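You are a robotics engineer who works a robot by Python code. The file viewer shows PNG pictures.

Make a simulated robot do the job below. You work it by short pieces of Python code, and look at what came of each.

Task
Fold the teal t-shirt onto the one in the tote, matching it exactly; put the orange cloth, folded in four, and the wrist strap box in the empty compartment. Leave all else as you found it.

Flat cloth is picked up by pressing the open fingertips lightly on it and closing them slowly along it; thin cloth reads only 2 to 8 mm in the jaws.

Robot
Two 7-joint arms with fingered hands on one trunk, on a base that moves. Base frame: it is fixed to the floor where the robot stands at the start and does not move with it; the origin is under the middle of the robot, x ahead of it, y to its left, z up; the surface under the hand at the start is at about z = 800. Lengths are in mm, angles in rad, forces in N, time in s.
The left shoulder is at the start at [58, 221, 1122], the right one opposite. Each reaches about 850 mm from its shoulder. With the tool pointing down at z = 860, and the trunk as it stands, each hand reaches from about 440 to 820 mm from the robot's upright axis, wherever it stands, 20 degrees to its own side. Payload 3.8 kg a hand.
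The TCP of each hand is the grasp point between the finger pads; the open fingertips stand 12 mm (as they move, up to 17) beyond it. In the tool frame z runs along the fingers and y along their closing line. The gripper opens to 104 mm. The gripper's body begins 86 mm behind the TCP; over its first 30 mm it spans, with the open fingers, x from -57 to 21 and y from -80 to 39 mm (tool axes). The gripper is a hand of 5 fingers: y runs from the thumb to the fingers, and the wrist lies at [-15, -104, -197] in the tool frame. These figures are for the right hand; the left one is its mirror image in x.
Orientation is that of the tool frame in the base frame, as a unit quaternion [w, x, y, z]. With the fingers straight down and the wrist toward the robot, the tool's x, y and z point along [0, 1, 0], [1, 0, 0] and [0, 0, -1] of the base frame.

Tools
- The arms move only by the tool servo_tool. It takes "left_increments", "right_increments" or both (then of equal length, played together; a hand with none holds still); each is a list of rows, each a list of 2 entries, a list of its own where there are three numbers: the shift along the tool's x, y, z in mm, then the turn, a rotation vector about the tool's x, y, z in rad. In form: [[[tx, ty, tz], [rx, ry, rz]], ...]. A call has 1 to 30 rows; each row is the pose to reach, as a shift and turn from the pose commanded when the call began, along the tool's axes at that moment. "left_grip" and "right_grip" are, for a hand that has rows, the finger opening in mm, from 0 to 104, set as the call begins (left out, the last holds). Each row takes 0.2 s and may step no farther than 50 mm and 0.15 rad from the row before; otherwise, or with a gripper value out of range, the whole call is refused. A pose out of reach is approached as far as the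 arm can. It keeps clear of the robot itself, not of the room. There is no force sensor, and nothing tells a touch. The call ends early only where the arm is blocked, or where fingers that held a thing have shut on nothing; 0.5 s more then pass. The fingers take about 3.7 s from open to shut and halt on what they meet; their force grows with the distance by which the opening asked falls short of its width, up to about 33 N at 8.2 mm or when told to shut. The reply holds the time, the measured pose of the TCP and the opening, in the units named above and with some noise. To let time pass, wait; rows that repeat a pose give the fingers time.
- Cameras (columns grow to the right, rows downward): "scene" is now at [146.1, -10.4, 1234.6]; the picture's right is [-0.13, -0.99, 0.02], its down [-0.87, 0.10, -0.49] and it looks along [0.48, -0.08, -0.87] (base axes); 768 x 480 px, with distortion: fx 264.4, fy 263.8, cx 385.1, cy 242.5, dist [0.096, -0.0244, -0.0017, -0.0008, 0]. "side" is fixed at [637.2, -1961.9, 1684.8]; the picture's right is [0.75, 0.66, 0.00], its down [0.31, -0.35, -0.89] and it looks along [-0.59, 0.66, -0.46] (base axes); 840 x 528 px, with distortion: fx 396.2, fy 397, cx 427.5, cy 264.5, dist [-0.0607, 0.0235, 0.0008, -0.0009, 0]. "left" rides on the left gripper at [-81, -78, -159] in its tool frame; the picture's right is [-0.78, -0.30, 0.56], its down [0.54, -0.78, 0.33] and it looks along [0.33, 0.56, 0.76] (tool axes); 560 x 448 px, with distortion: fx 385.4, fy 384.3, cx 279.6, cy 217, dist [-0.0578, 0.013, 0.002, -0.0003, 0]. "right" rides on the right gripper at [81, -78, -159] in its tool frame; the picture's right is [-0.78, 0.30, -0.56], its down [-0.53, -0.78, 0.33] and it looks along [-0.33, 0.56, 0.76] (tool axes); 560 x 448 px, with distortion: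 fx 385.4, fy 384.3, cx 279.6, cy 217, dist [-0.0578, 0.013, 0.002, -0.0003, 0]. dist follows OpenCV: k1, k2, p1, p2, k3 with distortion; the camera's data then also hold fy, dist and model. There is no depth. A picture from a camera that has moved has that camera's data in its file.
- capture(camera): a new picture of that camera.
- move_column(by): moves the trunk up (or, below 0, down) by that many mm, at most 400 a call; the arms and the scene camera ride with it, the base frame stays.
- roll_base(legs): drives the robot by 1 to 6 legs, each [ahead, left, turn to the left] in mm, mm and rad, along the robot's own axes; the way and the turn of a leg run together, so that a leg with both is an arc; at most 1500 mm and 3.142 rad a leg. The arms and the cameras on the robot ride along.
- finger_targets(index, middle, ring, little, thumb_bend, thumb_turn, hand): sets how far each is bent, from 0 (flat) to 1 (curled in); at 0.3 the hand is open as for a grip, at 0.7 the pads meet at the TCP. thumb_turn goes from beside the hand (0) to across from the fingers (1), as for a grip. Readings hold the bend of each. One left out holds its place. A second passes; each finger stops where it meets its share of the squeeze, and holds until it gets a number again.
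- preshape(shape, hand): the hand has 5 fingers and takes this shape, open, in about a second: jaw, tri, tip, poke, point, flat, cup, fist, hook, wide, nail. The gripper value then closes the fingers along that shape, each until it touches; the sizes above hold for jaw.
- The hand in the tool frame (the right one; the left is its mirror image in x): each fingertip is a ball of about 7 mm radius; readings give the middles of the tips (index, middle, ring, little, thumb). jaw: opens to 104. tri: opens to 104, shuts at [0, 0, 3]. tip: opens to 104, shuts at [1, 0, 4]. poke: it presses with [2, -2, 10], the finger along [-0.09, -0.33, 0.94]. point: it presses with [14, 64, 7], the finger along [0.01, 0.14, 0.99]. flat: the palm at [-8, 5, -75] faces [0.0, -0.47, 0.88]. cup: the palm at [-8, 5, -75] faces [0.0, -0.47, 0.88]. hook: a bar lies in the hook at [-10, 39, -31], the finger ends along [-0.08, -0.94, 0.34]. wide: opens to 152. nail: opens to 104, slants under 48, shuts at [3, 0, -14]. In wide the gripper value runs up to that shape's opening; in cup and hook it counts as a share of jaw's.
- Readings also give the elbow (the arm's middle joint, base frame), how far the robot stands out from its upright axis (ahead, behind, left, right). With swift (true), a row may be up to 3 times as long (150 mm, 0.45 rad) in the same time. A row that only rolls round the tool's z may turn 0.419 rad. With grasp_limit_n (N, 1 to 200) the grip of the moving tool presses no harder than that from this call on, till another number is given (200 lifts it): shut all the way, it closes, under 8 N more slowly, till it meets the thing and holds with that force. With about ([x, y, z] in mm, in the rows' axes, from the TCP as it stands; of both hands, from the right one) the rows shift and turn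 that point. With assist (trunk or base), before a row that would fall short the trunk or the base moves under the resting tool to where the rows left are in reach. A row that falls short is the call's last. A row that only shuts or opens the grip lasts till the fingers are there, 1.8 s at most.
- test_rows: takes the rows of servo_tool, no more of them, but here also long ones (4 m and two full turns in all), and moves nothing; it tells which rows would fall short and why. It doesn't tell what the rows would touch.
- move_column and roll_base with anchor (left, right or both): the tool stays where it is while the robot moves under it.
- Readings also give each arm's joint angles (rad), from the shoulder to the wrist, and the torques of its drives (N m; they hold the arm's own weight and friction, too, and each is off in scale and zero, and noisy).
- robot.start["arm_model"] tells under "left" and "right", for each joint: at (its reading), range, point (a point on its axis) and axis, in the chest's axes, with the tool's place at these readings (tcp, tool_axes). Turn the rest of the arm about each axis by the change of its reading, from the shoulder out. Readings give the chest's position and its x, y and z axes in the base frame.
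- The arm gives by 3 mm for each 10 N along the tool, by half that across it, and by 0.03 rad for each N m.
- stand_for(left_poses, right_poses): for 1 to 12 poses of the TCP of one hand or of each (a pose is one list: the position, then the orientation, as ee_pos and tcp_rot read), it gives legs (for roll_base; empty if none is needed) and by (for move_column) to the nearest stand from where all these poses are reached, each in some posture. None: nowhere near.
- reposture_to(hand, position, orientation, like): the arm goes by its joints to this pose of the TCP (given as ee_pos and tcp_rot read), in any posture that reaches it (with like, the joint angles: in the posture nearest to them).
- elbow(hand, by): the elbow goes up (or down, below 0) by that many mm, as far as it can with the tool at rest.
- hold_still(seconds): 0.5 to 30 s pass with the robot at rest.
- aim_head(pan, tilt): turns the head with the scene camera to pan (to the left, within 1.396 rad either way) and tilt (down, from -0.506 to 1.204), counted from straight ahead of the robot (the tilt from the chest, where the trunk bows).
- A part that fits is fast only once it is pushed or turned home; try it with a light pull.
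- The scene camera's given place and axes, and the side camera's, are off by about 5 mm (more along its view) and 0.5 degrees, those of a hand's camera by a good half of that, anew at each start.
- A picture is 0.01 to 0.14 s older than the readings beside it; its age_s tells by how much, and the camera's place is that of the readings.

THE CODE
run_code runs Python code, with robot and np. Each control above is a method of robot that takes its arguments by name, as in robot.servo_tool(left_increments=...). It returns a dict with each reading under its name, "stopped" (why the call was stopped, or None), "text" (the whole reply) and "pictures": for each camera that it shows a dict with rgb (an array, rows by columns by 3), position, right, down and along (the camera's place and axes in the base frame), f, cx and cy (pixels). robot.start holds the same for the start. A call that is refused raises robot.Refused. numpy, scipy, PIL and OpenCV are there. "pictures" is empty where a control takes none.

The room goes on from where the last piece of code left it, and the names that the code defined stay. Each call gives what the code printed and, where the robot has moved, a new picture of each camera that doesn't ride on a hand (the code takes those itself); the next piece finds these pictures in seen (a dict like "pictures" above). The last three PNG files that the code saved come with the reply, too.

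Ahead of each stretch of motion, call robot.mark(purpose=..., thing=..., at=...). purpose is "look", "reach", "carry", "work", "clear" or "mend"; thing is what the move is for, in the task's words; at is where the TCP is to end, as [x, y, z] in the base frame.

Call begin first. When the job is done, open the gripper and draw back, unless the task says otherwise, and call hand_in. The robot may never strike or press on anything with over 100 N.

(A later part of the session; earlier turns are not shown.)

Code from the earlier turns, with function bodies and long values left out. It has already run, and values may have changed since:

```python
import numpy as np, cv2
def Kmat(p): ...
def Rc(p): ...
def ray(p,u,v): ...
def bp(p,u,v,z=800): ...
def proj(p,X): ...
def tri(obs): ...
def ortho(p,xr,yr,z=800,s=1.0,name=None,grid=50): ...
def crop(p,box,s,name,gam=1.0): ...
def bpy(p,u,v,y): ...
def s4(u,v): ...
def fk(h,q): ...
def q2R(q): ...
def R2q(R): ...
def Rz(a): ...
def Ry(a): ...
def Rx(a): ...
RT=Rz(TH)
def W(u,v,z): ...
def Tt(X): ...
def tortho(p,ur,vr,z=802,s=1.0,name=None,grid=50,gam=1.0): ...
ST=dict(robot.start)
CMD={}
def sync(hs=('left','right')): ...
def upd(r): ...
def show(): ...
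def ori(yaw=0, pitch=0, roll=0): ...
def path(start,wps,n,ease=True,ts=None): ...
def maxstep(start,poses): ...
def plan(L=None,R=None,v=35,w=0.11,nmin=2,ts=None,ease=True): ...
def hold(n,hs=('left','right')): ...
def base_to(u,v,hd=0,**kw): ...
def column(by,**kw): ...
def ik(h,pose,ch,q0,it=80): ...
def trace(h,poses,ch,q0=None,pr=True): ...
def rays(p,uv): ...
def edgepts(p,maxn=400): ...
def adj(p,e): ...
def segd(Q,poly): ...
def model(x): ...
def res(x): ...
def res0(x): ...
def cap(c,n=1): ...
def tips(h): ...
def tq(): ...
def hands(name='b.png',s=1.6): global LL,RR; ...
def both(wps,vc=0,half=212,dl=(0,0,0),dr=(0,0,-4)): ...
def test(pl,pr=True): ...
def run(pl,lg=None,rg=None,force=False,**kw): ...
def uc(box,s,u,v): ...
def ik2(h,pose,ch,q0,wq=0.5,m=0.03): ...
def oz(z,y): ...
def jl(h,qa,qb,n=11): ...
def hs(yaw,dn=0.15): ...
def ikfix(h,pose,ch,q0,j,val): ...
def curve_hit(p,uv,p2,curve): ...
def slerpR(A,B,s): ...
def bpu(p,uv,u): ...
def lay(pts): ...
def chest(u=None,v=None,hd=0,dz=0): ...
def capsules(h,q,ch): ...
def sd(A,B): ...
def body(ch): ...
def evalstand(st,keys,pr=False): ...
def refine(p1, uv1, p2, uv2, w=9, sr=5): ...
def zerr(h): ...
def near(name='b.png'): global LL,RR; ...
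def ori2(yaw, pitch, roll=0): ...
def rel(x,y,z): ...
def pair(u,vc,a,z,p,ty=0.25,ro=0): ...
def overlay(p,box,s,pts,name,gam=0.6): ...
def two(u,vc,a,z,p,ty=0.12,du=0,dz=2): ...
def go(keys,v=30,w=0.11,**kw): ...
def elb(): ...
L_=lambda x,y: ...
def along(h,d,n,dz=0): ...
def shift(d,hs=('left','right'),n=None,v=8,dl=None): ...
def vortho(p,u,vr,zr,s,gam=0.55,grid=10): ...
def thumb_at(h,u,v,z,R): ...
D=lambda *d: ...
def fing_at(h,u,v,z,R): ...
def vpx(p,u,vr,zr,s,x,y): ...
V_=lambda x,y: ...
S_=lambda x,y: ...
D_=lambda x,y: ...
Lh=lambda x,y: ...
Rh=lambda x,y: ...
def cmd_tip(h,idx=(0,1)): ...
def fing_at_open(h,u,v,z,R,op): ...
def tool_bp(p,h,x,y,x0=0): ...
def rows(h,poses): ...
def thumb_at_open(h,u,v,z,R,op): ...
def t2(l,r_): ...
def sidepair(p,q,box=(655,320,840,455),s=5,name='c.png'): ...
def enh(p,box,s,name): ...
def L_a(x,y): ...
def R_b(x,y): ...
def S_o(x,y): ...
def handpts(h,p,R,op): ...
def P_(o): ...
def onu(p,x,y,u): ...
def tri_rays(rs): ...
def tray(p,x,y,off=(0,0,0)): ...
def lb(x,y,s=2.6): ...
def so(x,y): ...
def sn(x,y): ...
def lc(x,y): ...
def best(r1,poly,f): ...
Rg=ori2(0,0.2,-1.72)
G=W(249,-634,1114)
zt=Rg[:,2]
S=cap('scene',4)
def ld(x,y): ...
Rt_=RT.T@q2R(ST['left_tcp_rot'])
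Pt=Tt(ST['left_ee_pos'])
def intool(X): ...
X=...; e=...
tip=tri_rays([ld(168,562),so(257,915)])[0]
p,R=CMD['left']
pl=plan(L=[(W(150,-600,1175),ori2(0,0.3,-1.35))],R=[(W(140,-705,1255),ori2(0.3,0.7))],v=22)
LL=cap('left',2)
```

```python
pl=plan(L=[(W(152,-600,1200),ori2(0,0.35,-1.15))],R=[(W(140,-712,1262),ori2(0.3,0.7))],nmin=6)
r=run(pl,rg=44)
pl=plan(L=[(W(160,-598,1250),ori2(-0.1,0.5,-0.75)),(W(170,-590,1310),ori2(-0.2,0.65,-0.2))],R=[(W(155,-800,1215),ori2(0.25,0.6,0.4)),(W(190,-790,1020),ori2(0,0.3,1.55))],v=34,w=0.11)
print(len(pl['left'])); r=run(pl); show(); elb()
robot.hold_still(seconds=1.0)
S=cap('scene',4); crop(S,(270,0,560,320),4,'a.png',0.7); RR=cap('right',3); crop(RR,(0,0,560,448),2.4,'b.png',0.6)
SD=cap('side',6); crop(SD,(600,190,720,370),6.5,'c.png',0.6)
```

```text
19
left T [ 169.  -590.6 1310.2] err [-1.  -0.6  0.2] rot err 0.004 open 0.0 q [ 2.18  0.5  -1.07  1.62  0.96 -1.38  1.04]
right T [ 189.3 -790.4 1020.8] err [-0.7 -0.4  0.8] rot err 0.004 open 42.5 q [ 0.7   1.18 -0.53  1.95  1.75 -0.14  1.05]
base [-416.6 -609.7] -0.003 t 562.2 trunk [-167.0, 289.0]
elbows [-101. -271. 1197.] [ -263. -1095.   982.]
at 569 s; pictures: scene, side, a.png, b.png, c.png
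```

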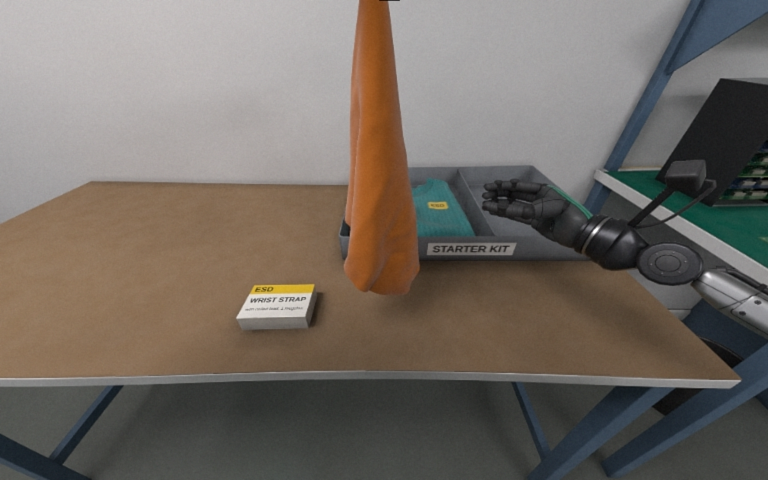

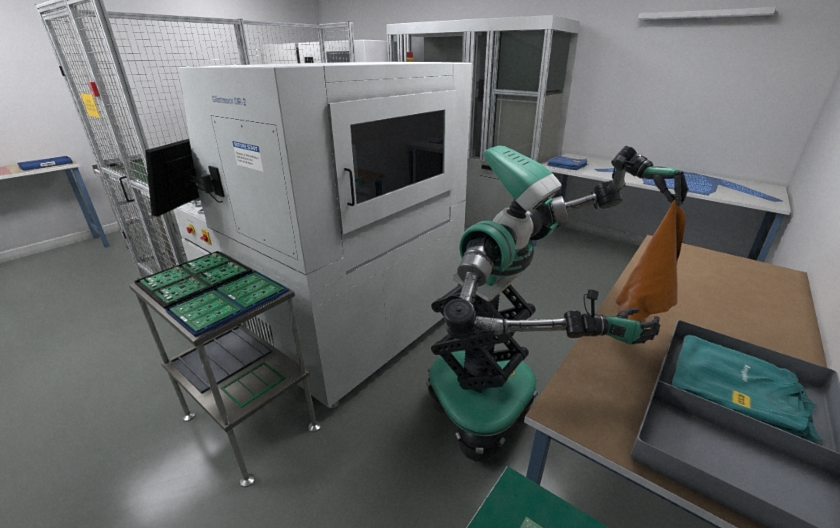

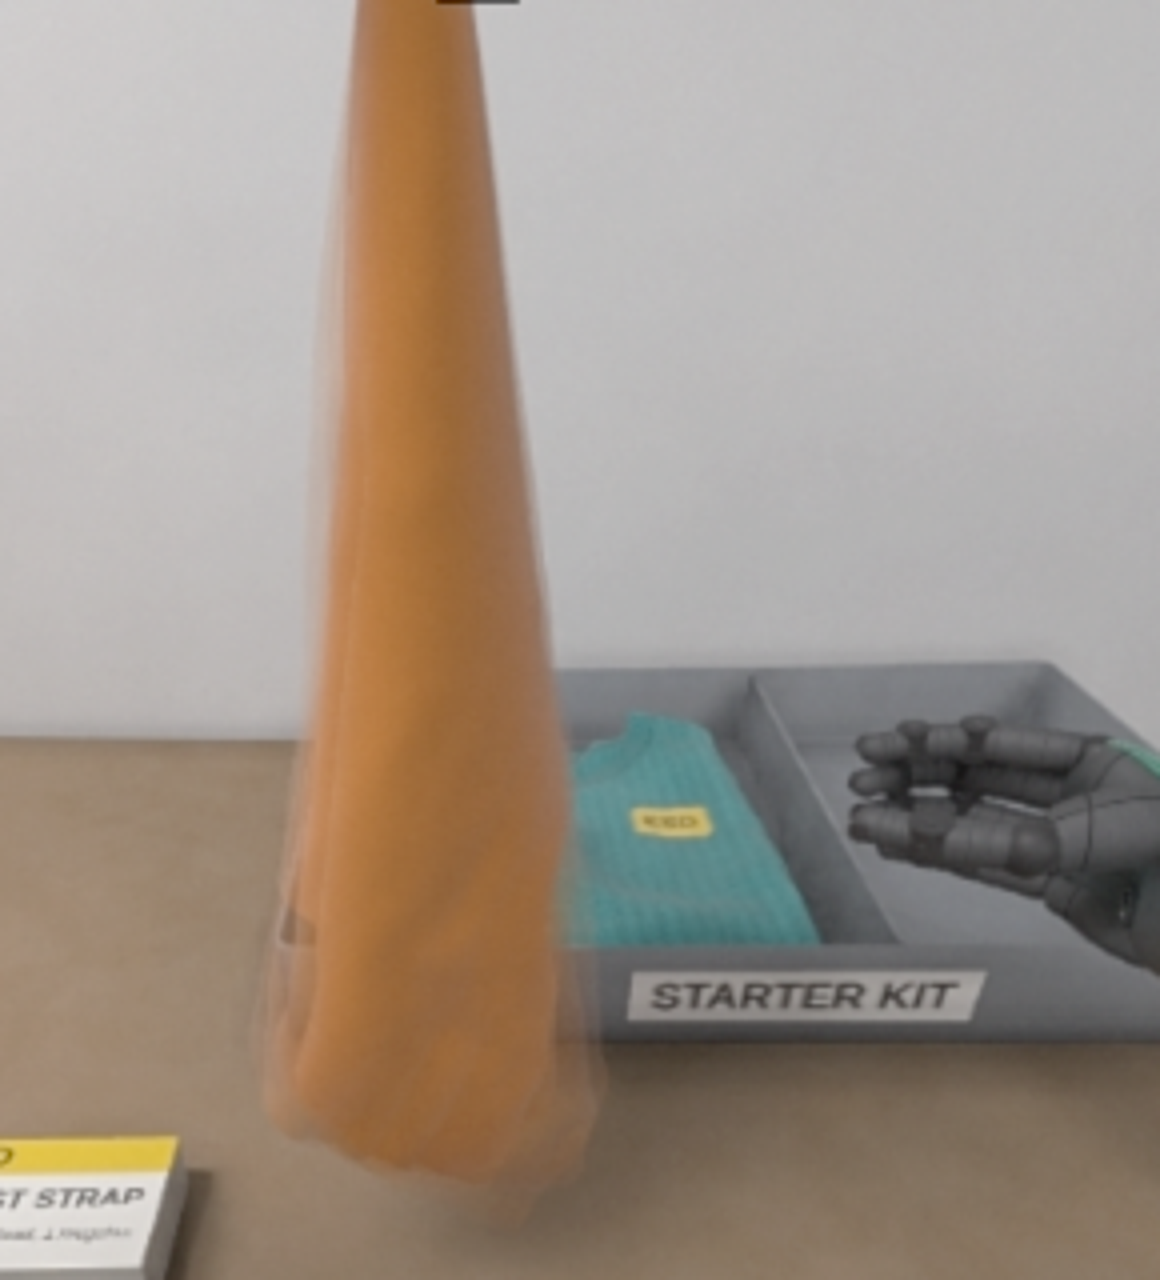

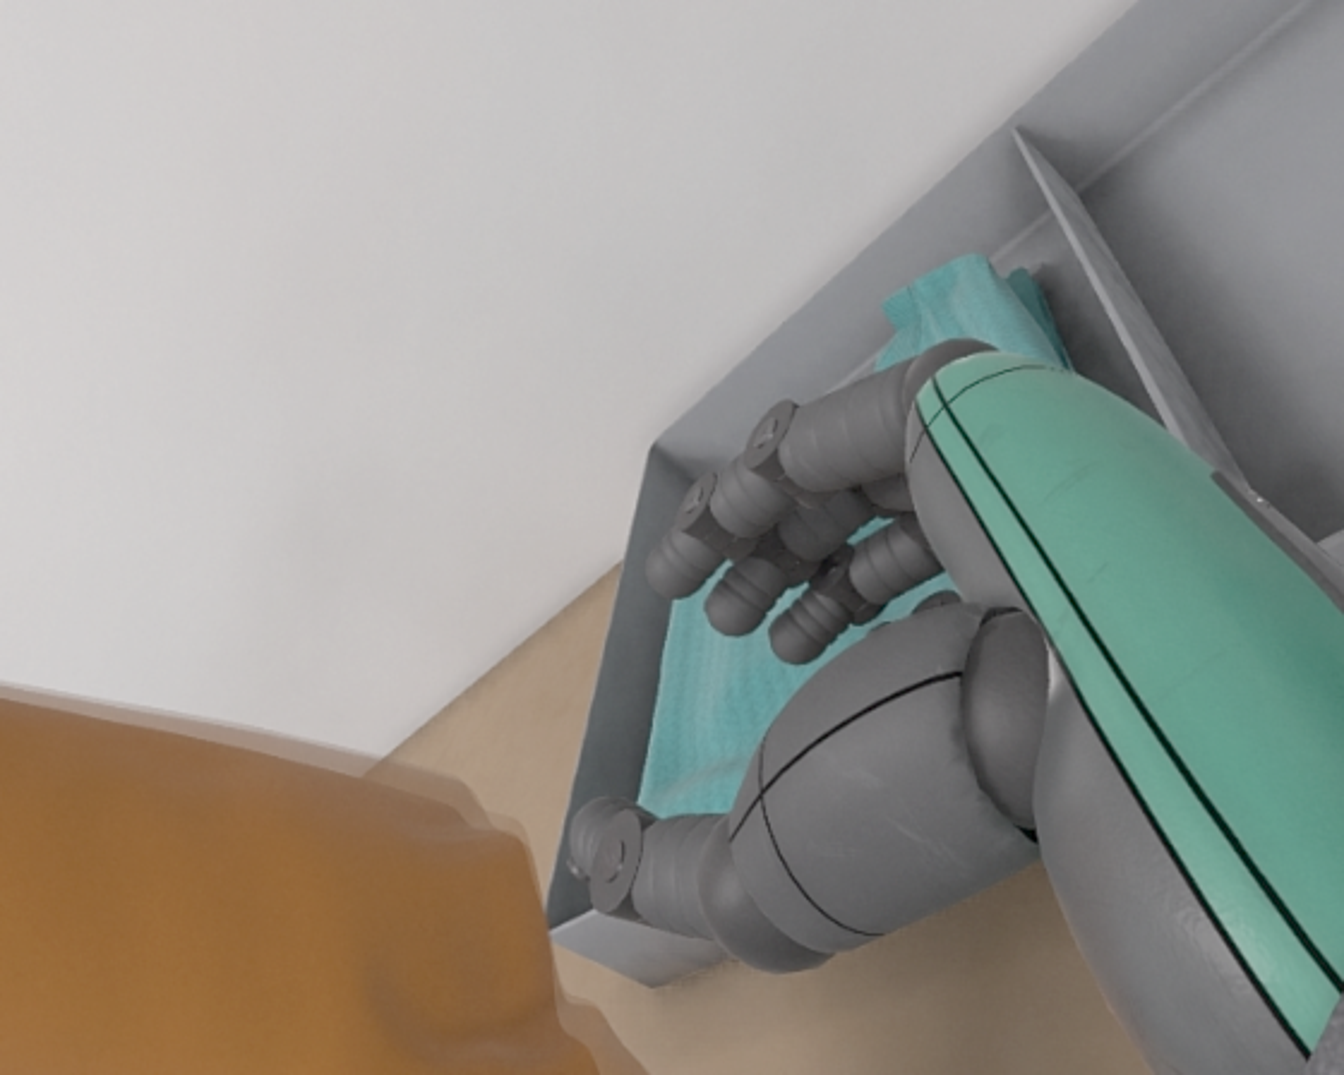

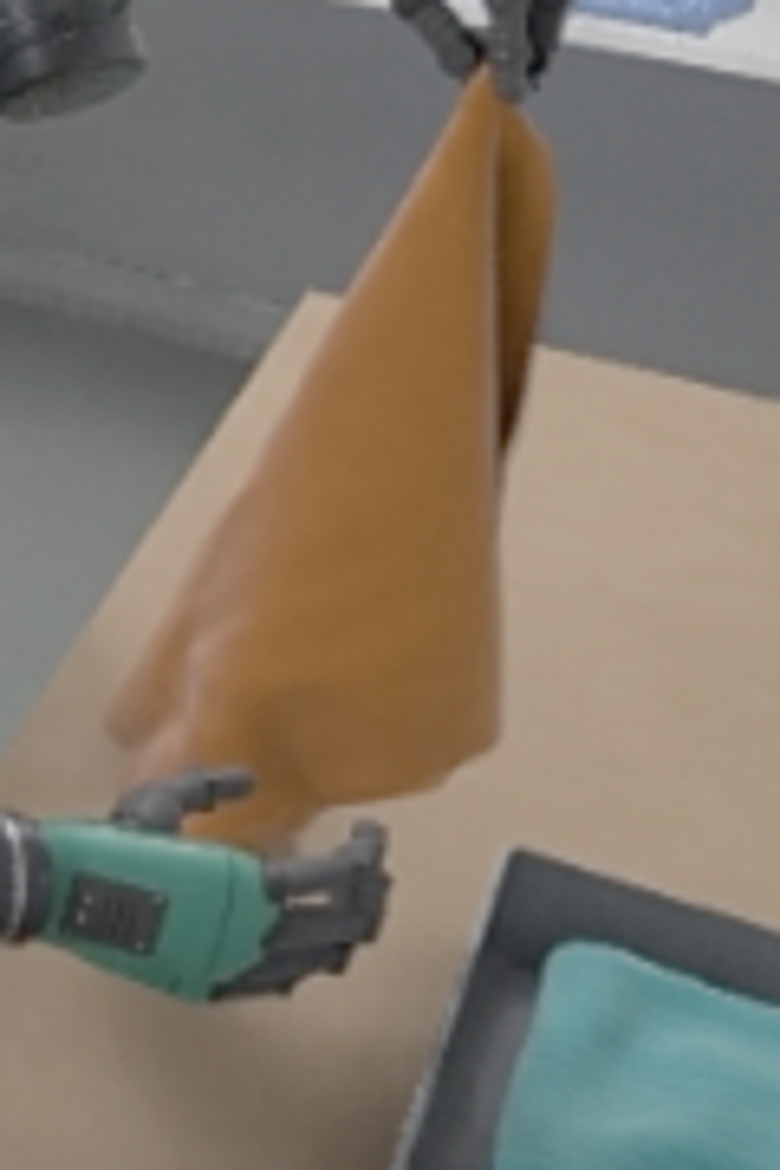

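```python
robot.hold_still(seconds=4.0)
S=cap('scene',1); S2=cap('scene',1); print(np.abs(S['rgb'].astype(float)-S2['rgb'])[:,330:430].mean(), np.abs(S['rgb'].astype(float)-S2['rgb'])[:,100:200].mean())
crop(S,(290,0,500,320),4,'a.png',0.6); hands('b.png')
SD=cap('side',2); crop(SD,(600,190,720,370),6.5,'c.png',0.6)
```

```text
1.6814236111111112 1.672201388888889
at 573 s; pictures: scene, side, a.png, b.png, c.png
```

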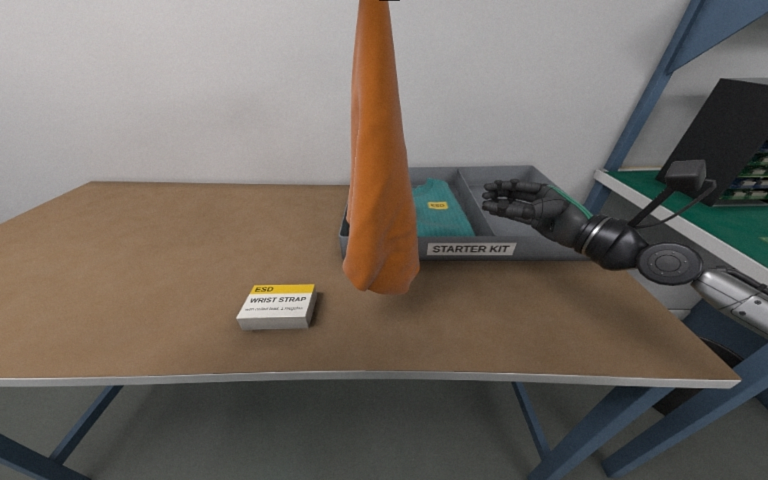

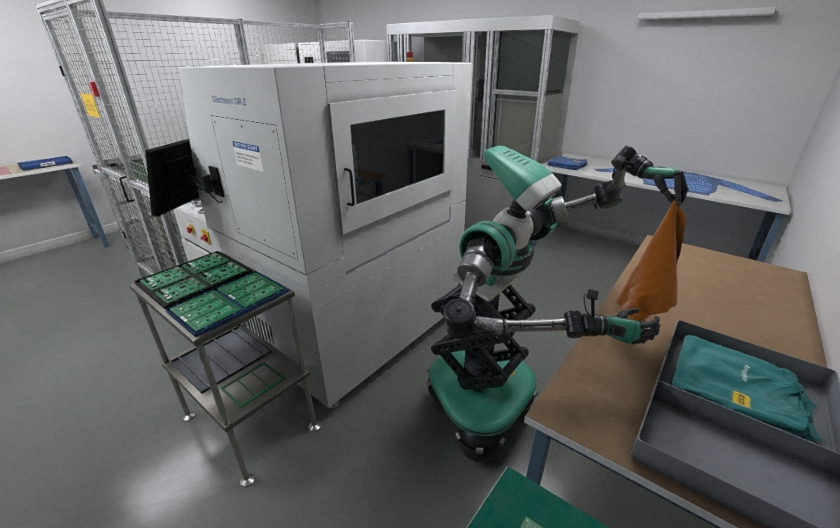

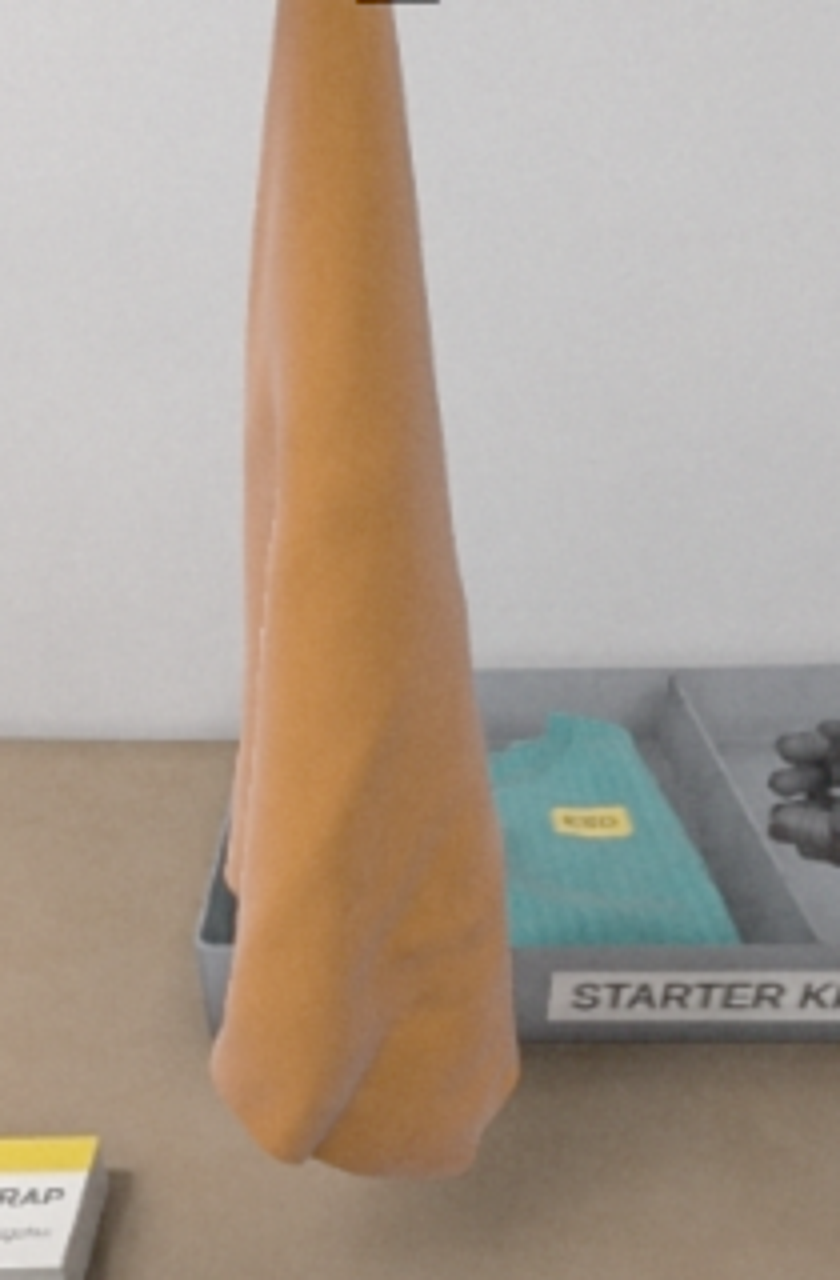

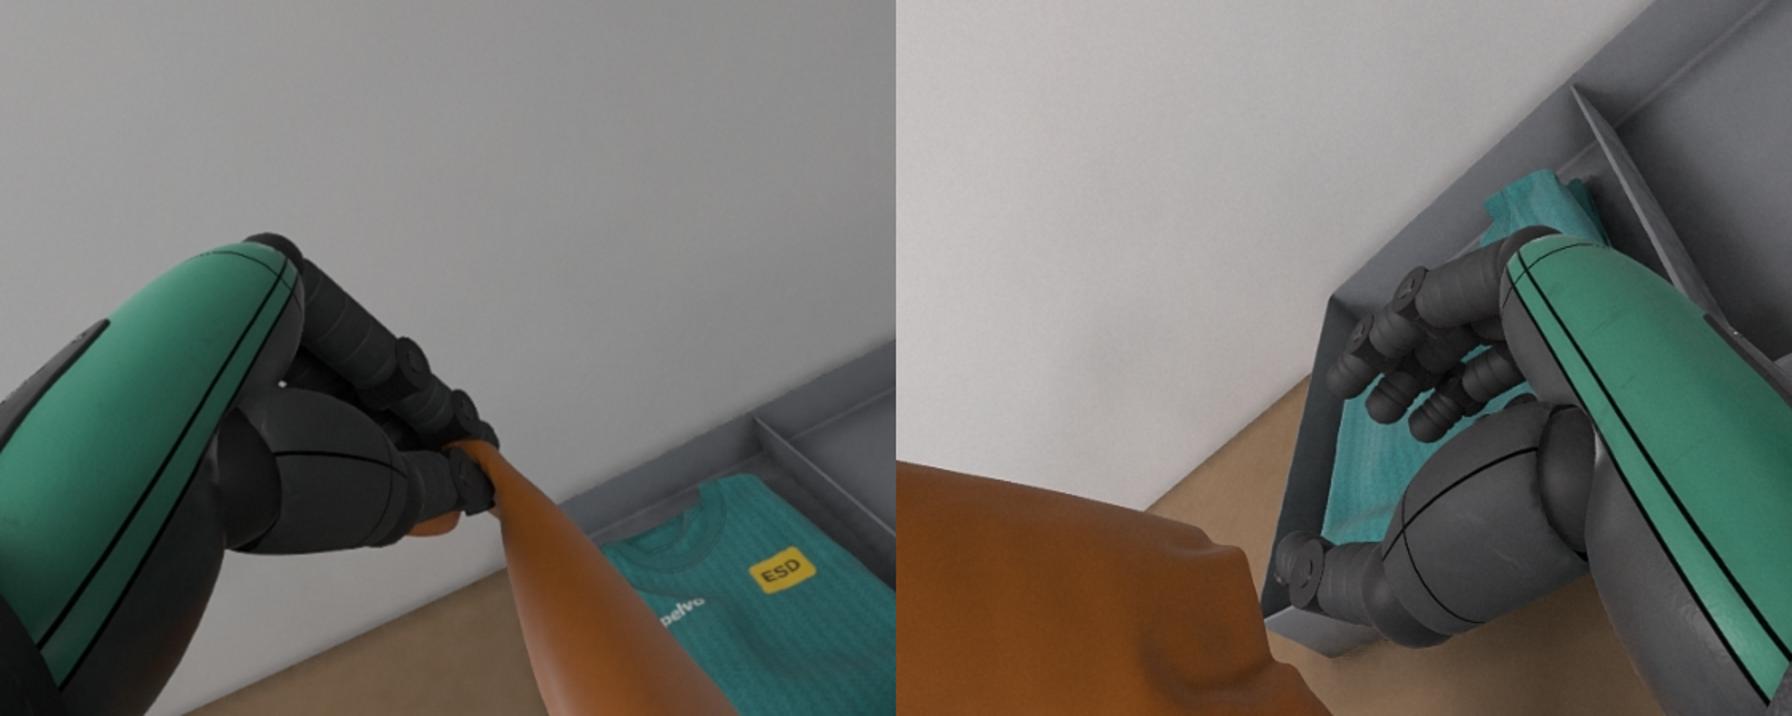

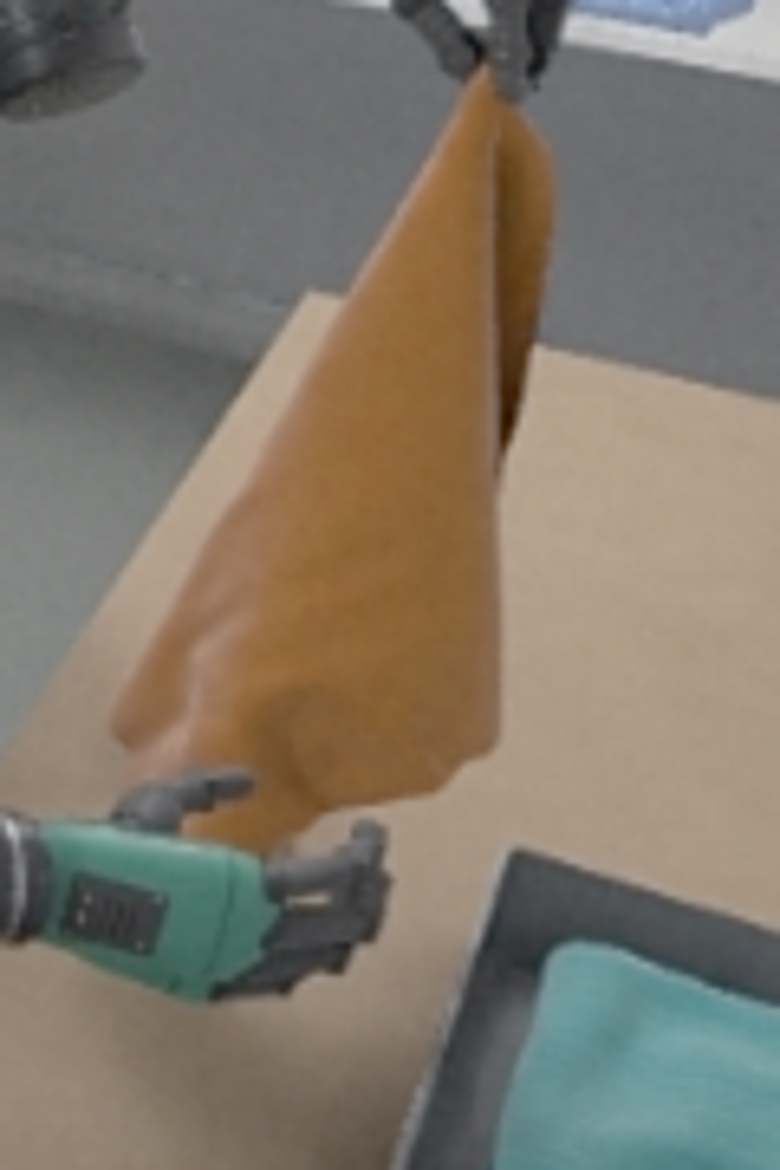

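```python
pl=plan(L=[(W(150,-590,1305),ori2(-1.45,0.6,-0.1))],v=20,w=0.09)
print(len(pl['left'])); test(pl)
r=run(pl); show(); elb()
robot.hold_still(seconds=3.0)
S=cap('scene',1)
crop(S,(290,0,520,320),4,'a.png',0.6); RR=cap('right',1); crop(RR,(0,0,560,448),2.4,'b.png',0.6)
SD=cap('side',2); crop(SD,(600,190,720,370),6.5,'c.png',0.6)
```

```text
18
test(18 rows): ['every row is in reach']
left T [ 150.  -590.2 1305.2] err [-0.  -0.2  0.2] rot err 0.004 open 0.0 q [ 2.04  0.28 -0.68  0.83  1.99 -1.52 -0.53]
right T [ 189.6 -790.7 1020.1] err [-0.4 -0.7  0.1] rot err 0.004 open 42.5 q [ 0.7   1.17 -0.52  1.95  1.76 -0.15  1.04]
base [-416.6 -609.7] -0.003 t 577.2 trunk [-167.0, 289.0]
elbows [ -72. -326. 1174.] [ -263. -1095.   982.]
at 584 s; pictures: scene, side, a.png, b.png, c.png
```

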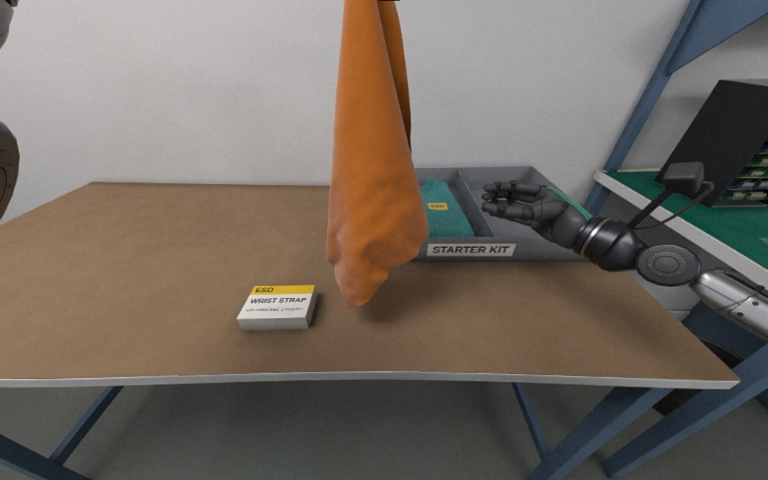

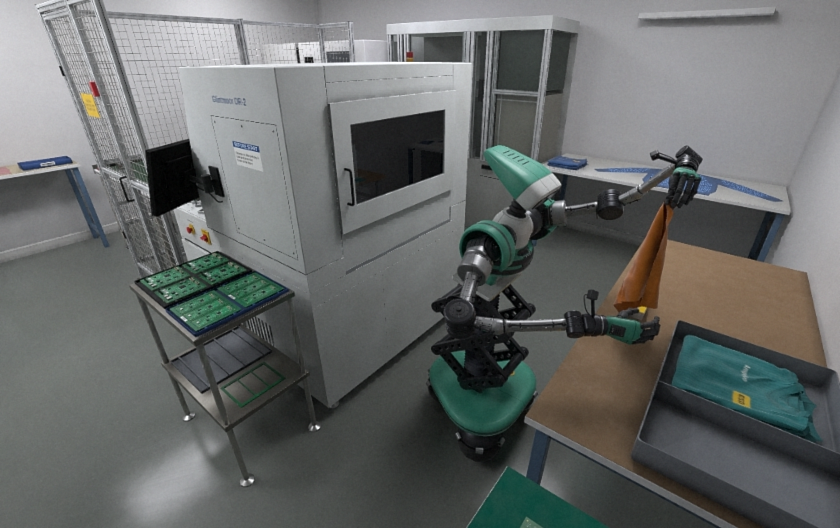

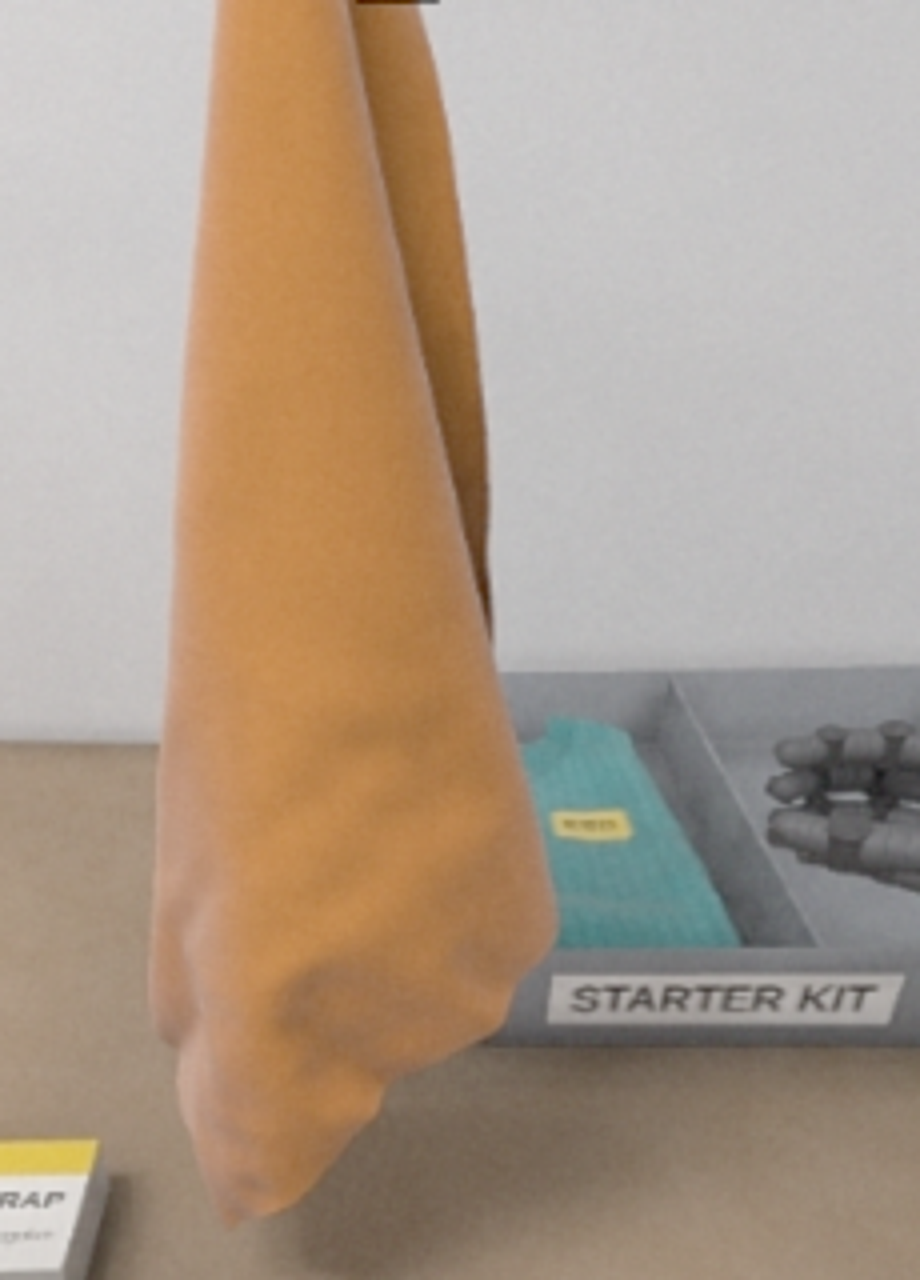

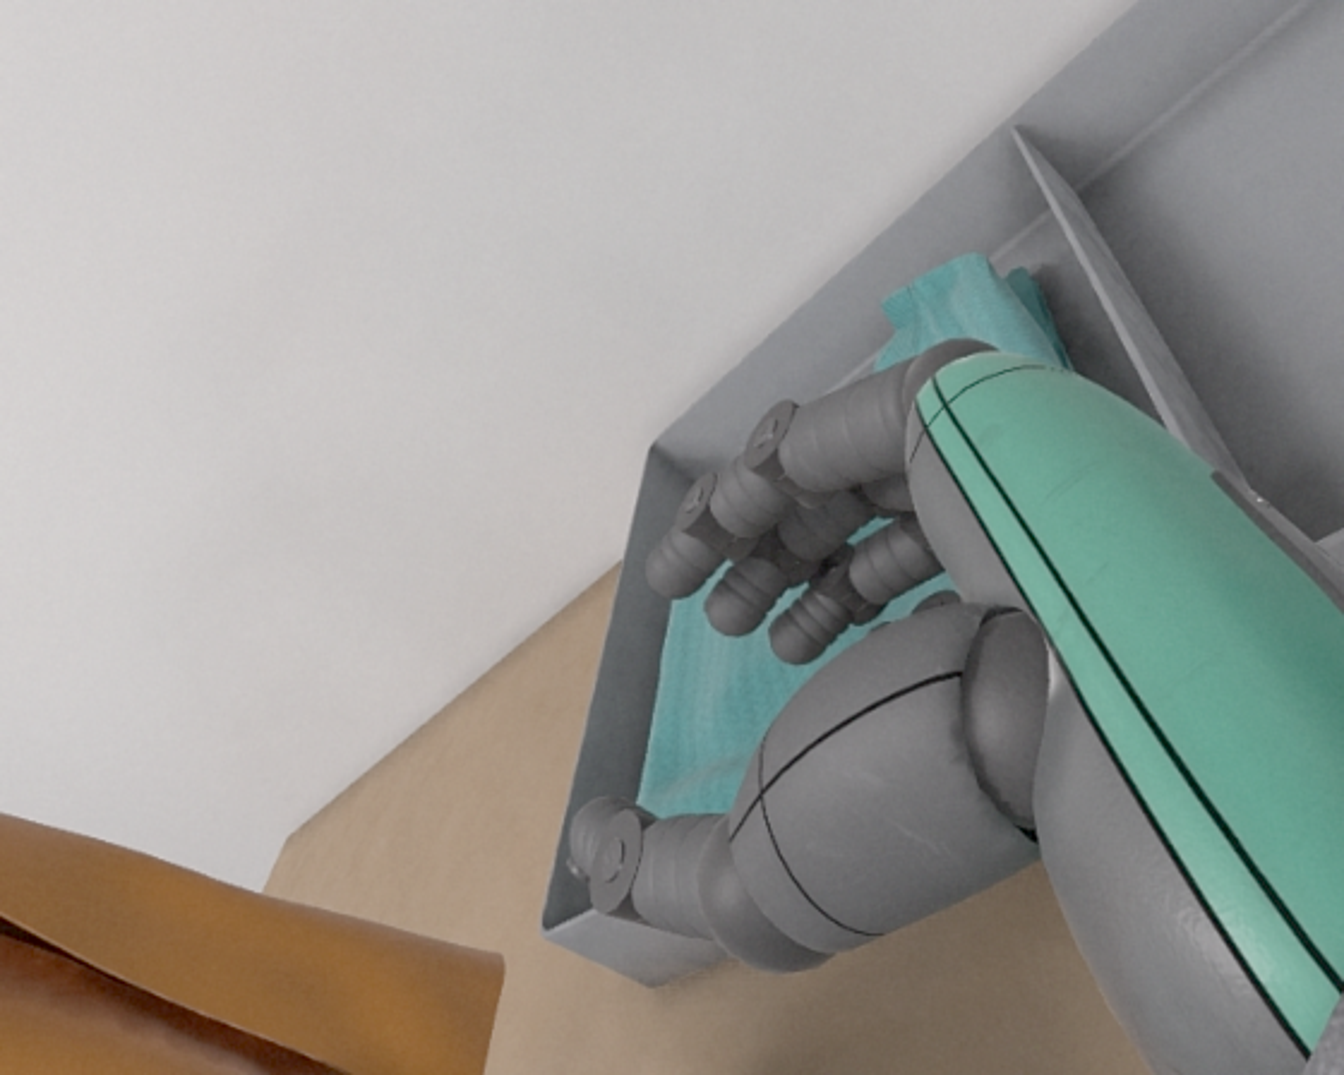

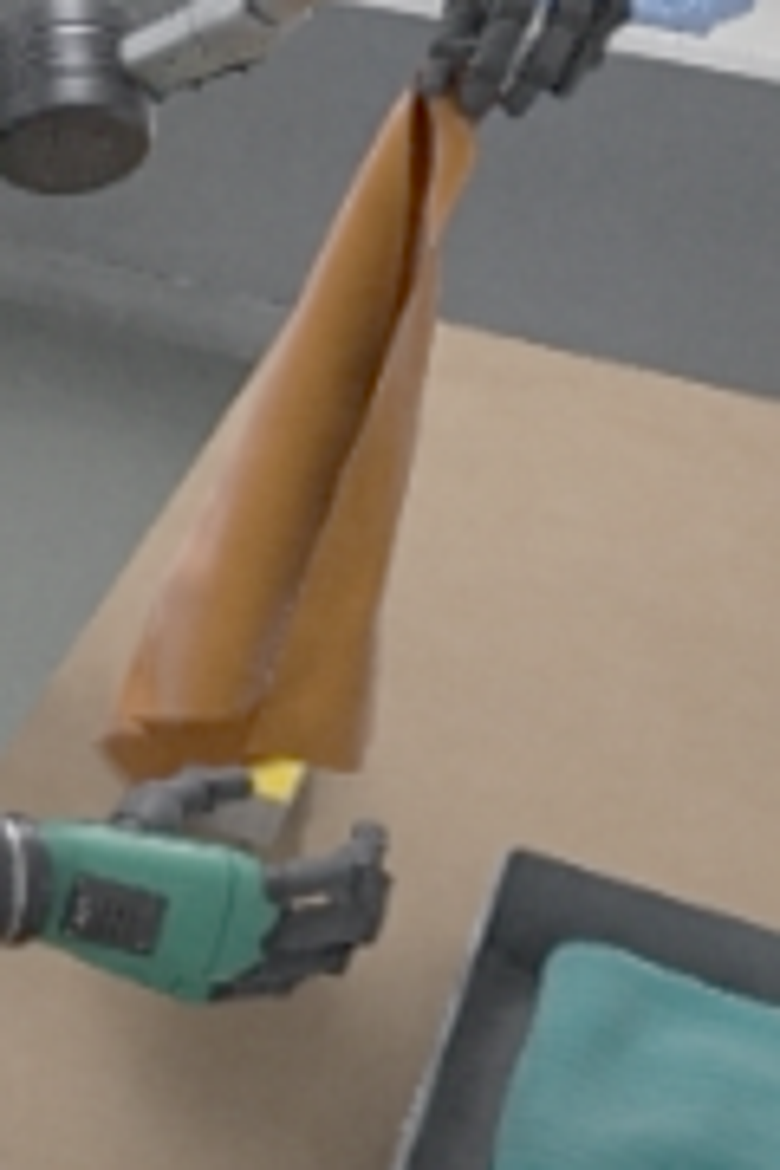

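```python
S=cap('scene',6); SD=cap('side',8); RR=cap('right',4)
H=Tt(ST['left_ee_pos'])
def sdc(x,y): return tray(SD,600+(x+.5)/6.5-.5,190+(y+.5)/6.5-.5)
def sc(x,y): return tray(S,290+(x+.5)/4-.5,(y+.5)/4-.5)
def rb(x,y): return tray(RR,(x+.5)/2.4-.5,(y+.5)/2.4-.5)
for nm,rs in [('far fold bottom',[sdc(363,768),rb(503,960)]),('right bulge',[sdc(130,722),sc(555,930)])]:
    X,e=tri_rays(rs); print(nm,X,e,np.linalg.norm(X-H).round())
c,d=sdc(245,755)
for v in(-570,-600,-630,-660): X=c+d*(v-c[1])/d[1]; print('N2',X.round(),np.linalg.norm(X-H).round())
c,d=sc(232,1230)
for u in(60,90,120,150): X=c+d*(u-c[0])/d[0]; print('tip',X.round(),np.linalg.norm(X-H).round(),((proj(SD,W(*X)[None])[0]-[600,190])*6.5).round())
crop(SD,(605,255,675,325),15,'c.png',0.55); crop(S,(315,190,440,315),9,'a.png',0.6)
LL=cap('left',3); crop(LL,(200,200,560,448),3.5,'b.png',0.55)
```

```text
far fold bottom [ 202.8 -622.5  959.6] [3.1, 3.1] 351.0
right bulge [ 106.2 -682.3  991.9] [11.9, 11.9] 329.0
N2 [ 144. -570.  920.] 386.0
N2 [ 147. -600.  937.] 369.0
N2 [ 149. -630.  953.] 354.0
N2 [ 152. -660.  970.] 342.0
tip [  60. -548.  887.] 430.0 [ 82. 733.]
tip [  90. -541.  851.] 461.0 [125. 799.]
tip [ 120. -535.  815.] 494.0 [167. 863.]
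tip [ 150. -528.  779.] 530.0 [209. 927.]
at 584 s; pictures: c.png, a.png, b.png
```

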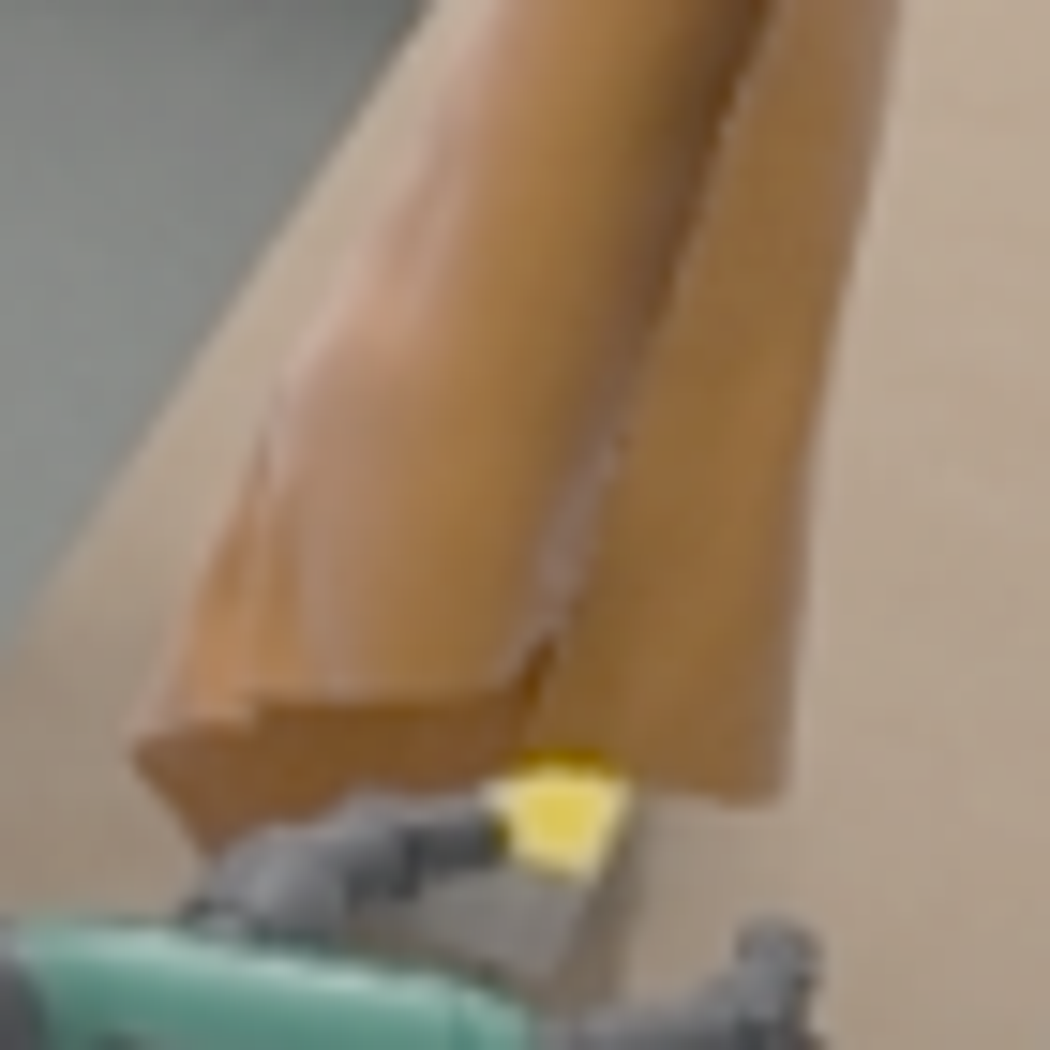

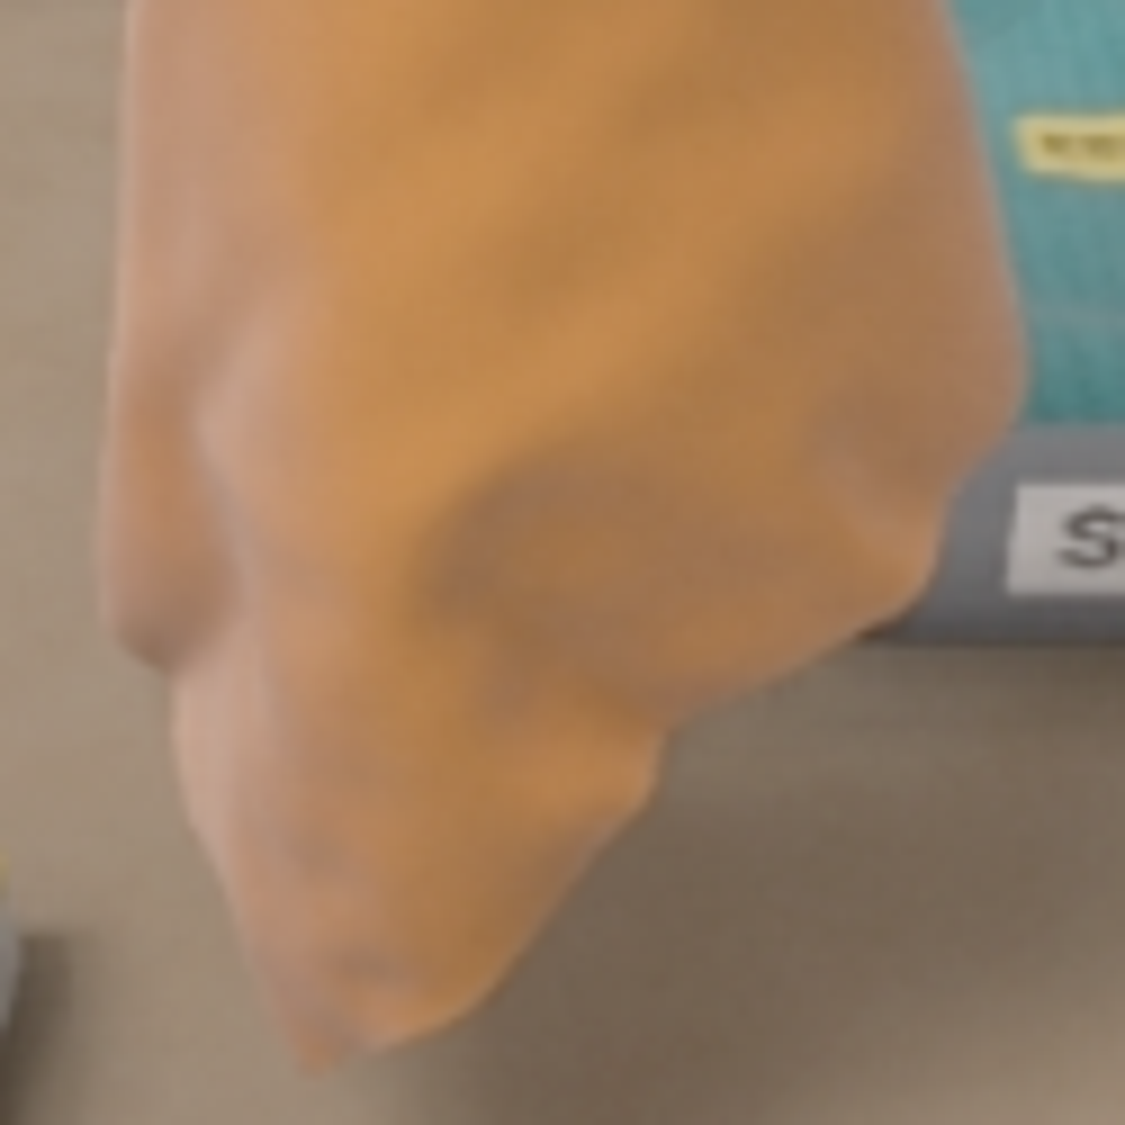

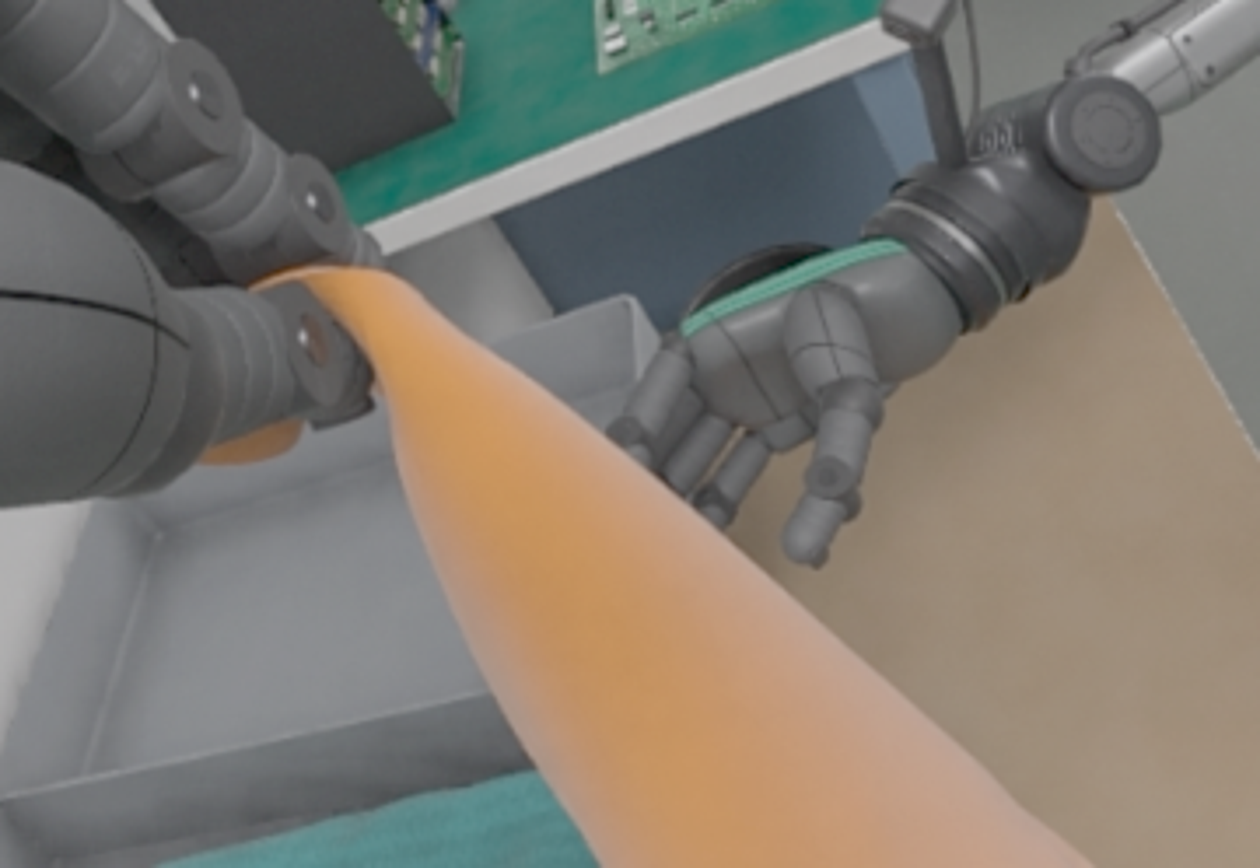

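```python
robot.mark(purpose="reach",thing="orange cloth",at=[float(x) for x in W(150,-645,975)])
pl=plan(R=[(W(140,-735,965),ori2(0,0.1,1.62))],v=18,w=0.09)
r=run(pl); show(); elb()
RR1=RR
RR=cap('right',3); crop(RR,(0,0,560,448),2.6,'b.png',0.55)
SD=cap('side',4); crop(SD,(600,245,680,335),12,'c.png',0.55)
```

```text
left T [ 149.2 -590.4 1305.3] err [-0.8 -0.4  0.3] rot err 0.004 open 0.0 q [ 2.04  0.28 -0.68  0.83  1.99 -1.52 -0.53]
right T [ 139.5 -735.4  965.9] err [-0.5 -0.4  0.9] rot err 0.004 open 42.5 q [ 0.37  0.85 -0.26  1.96  2.01 -0.39  0.53]
base [-416.6 -609.7] -0.003 t 585.7 trunk [-167.0, 289.0]
elbows [ -72. -326. 1174.] [ -285. -1047.   891.]
at 587 s; pictures: scene, side, b.png, c.png
```

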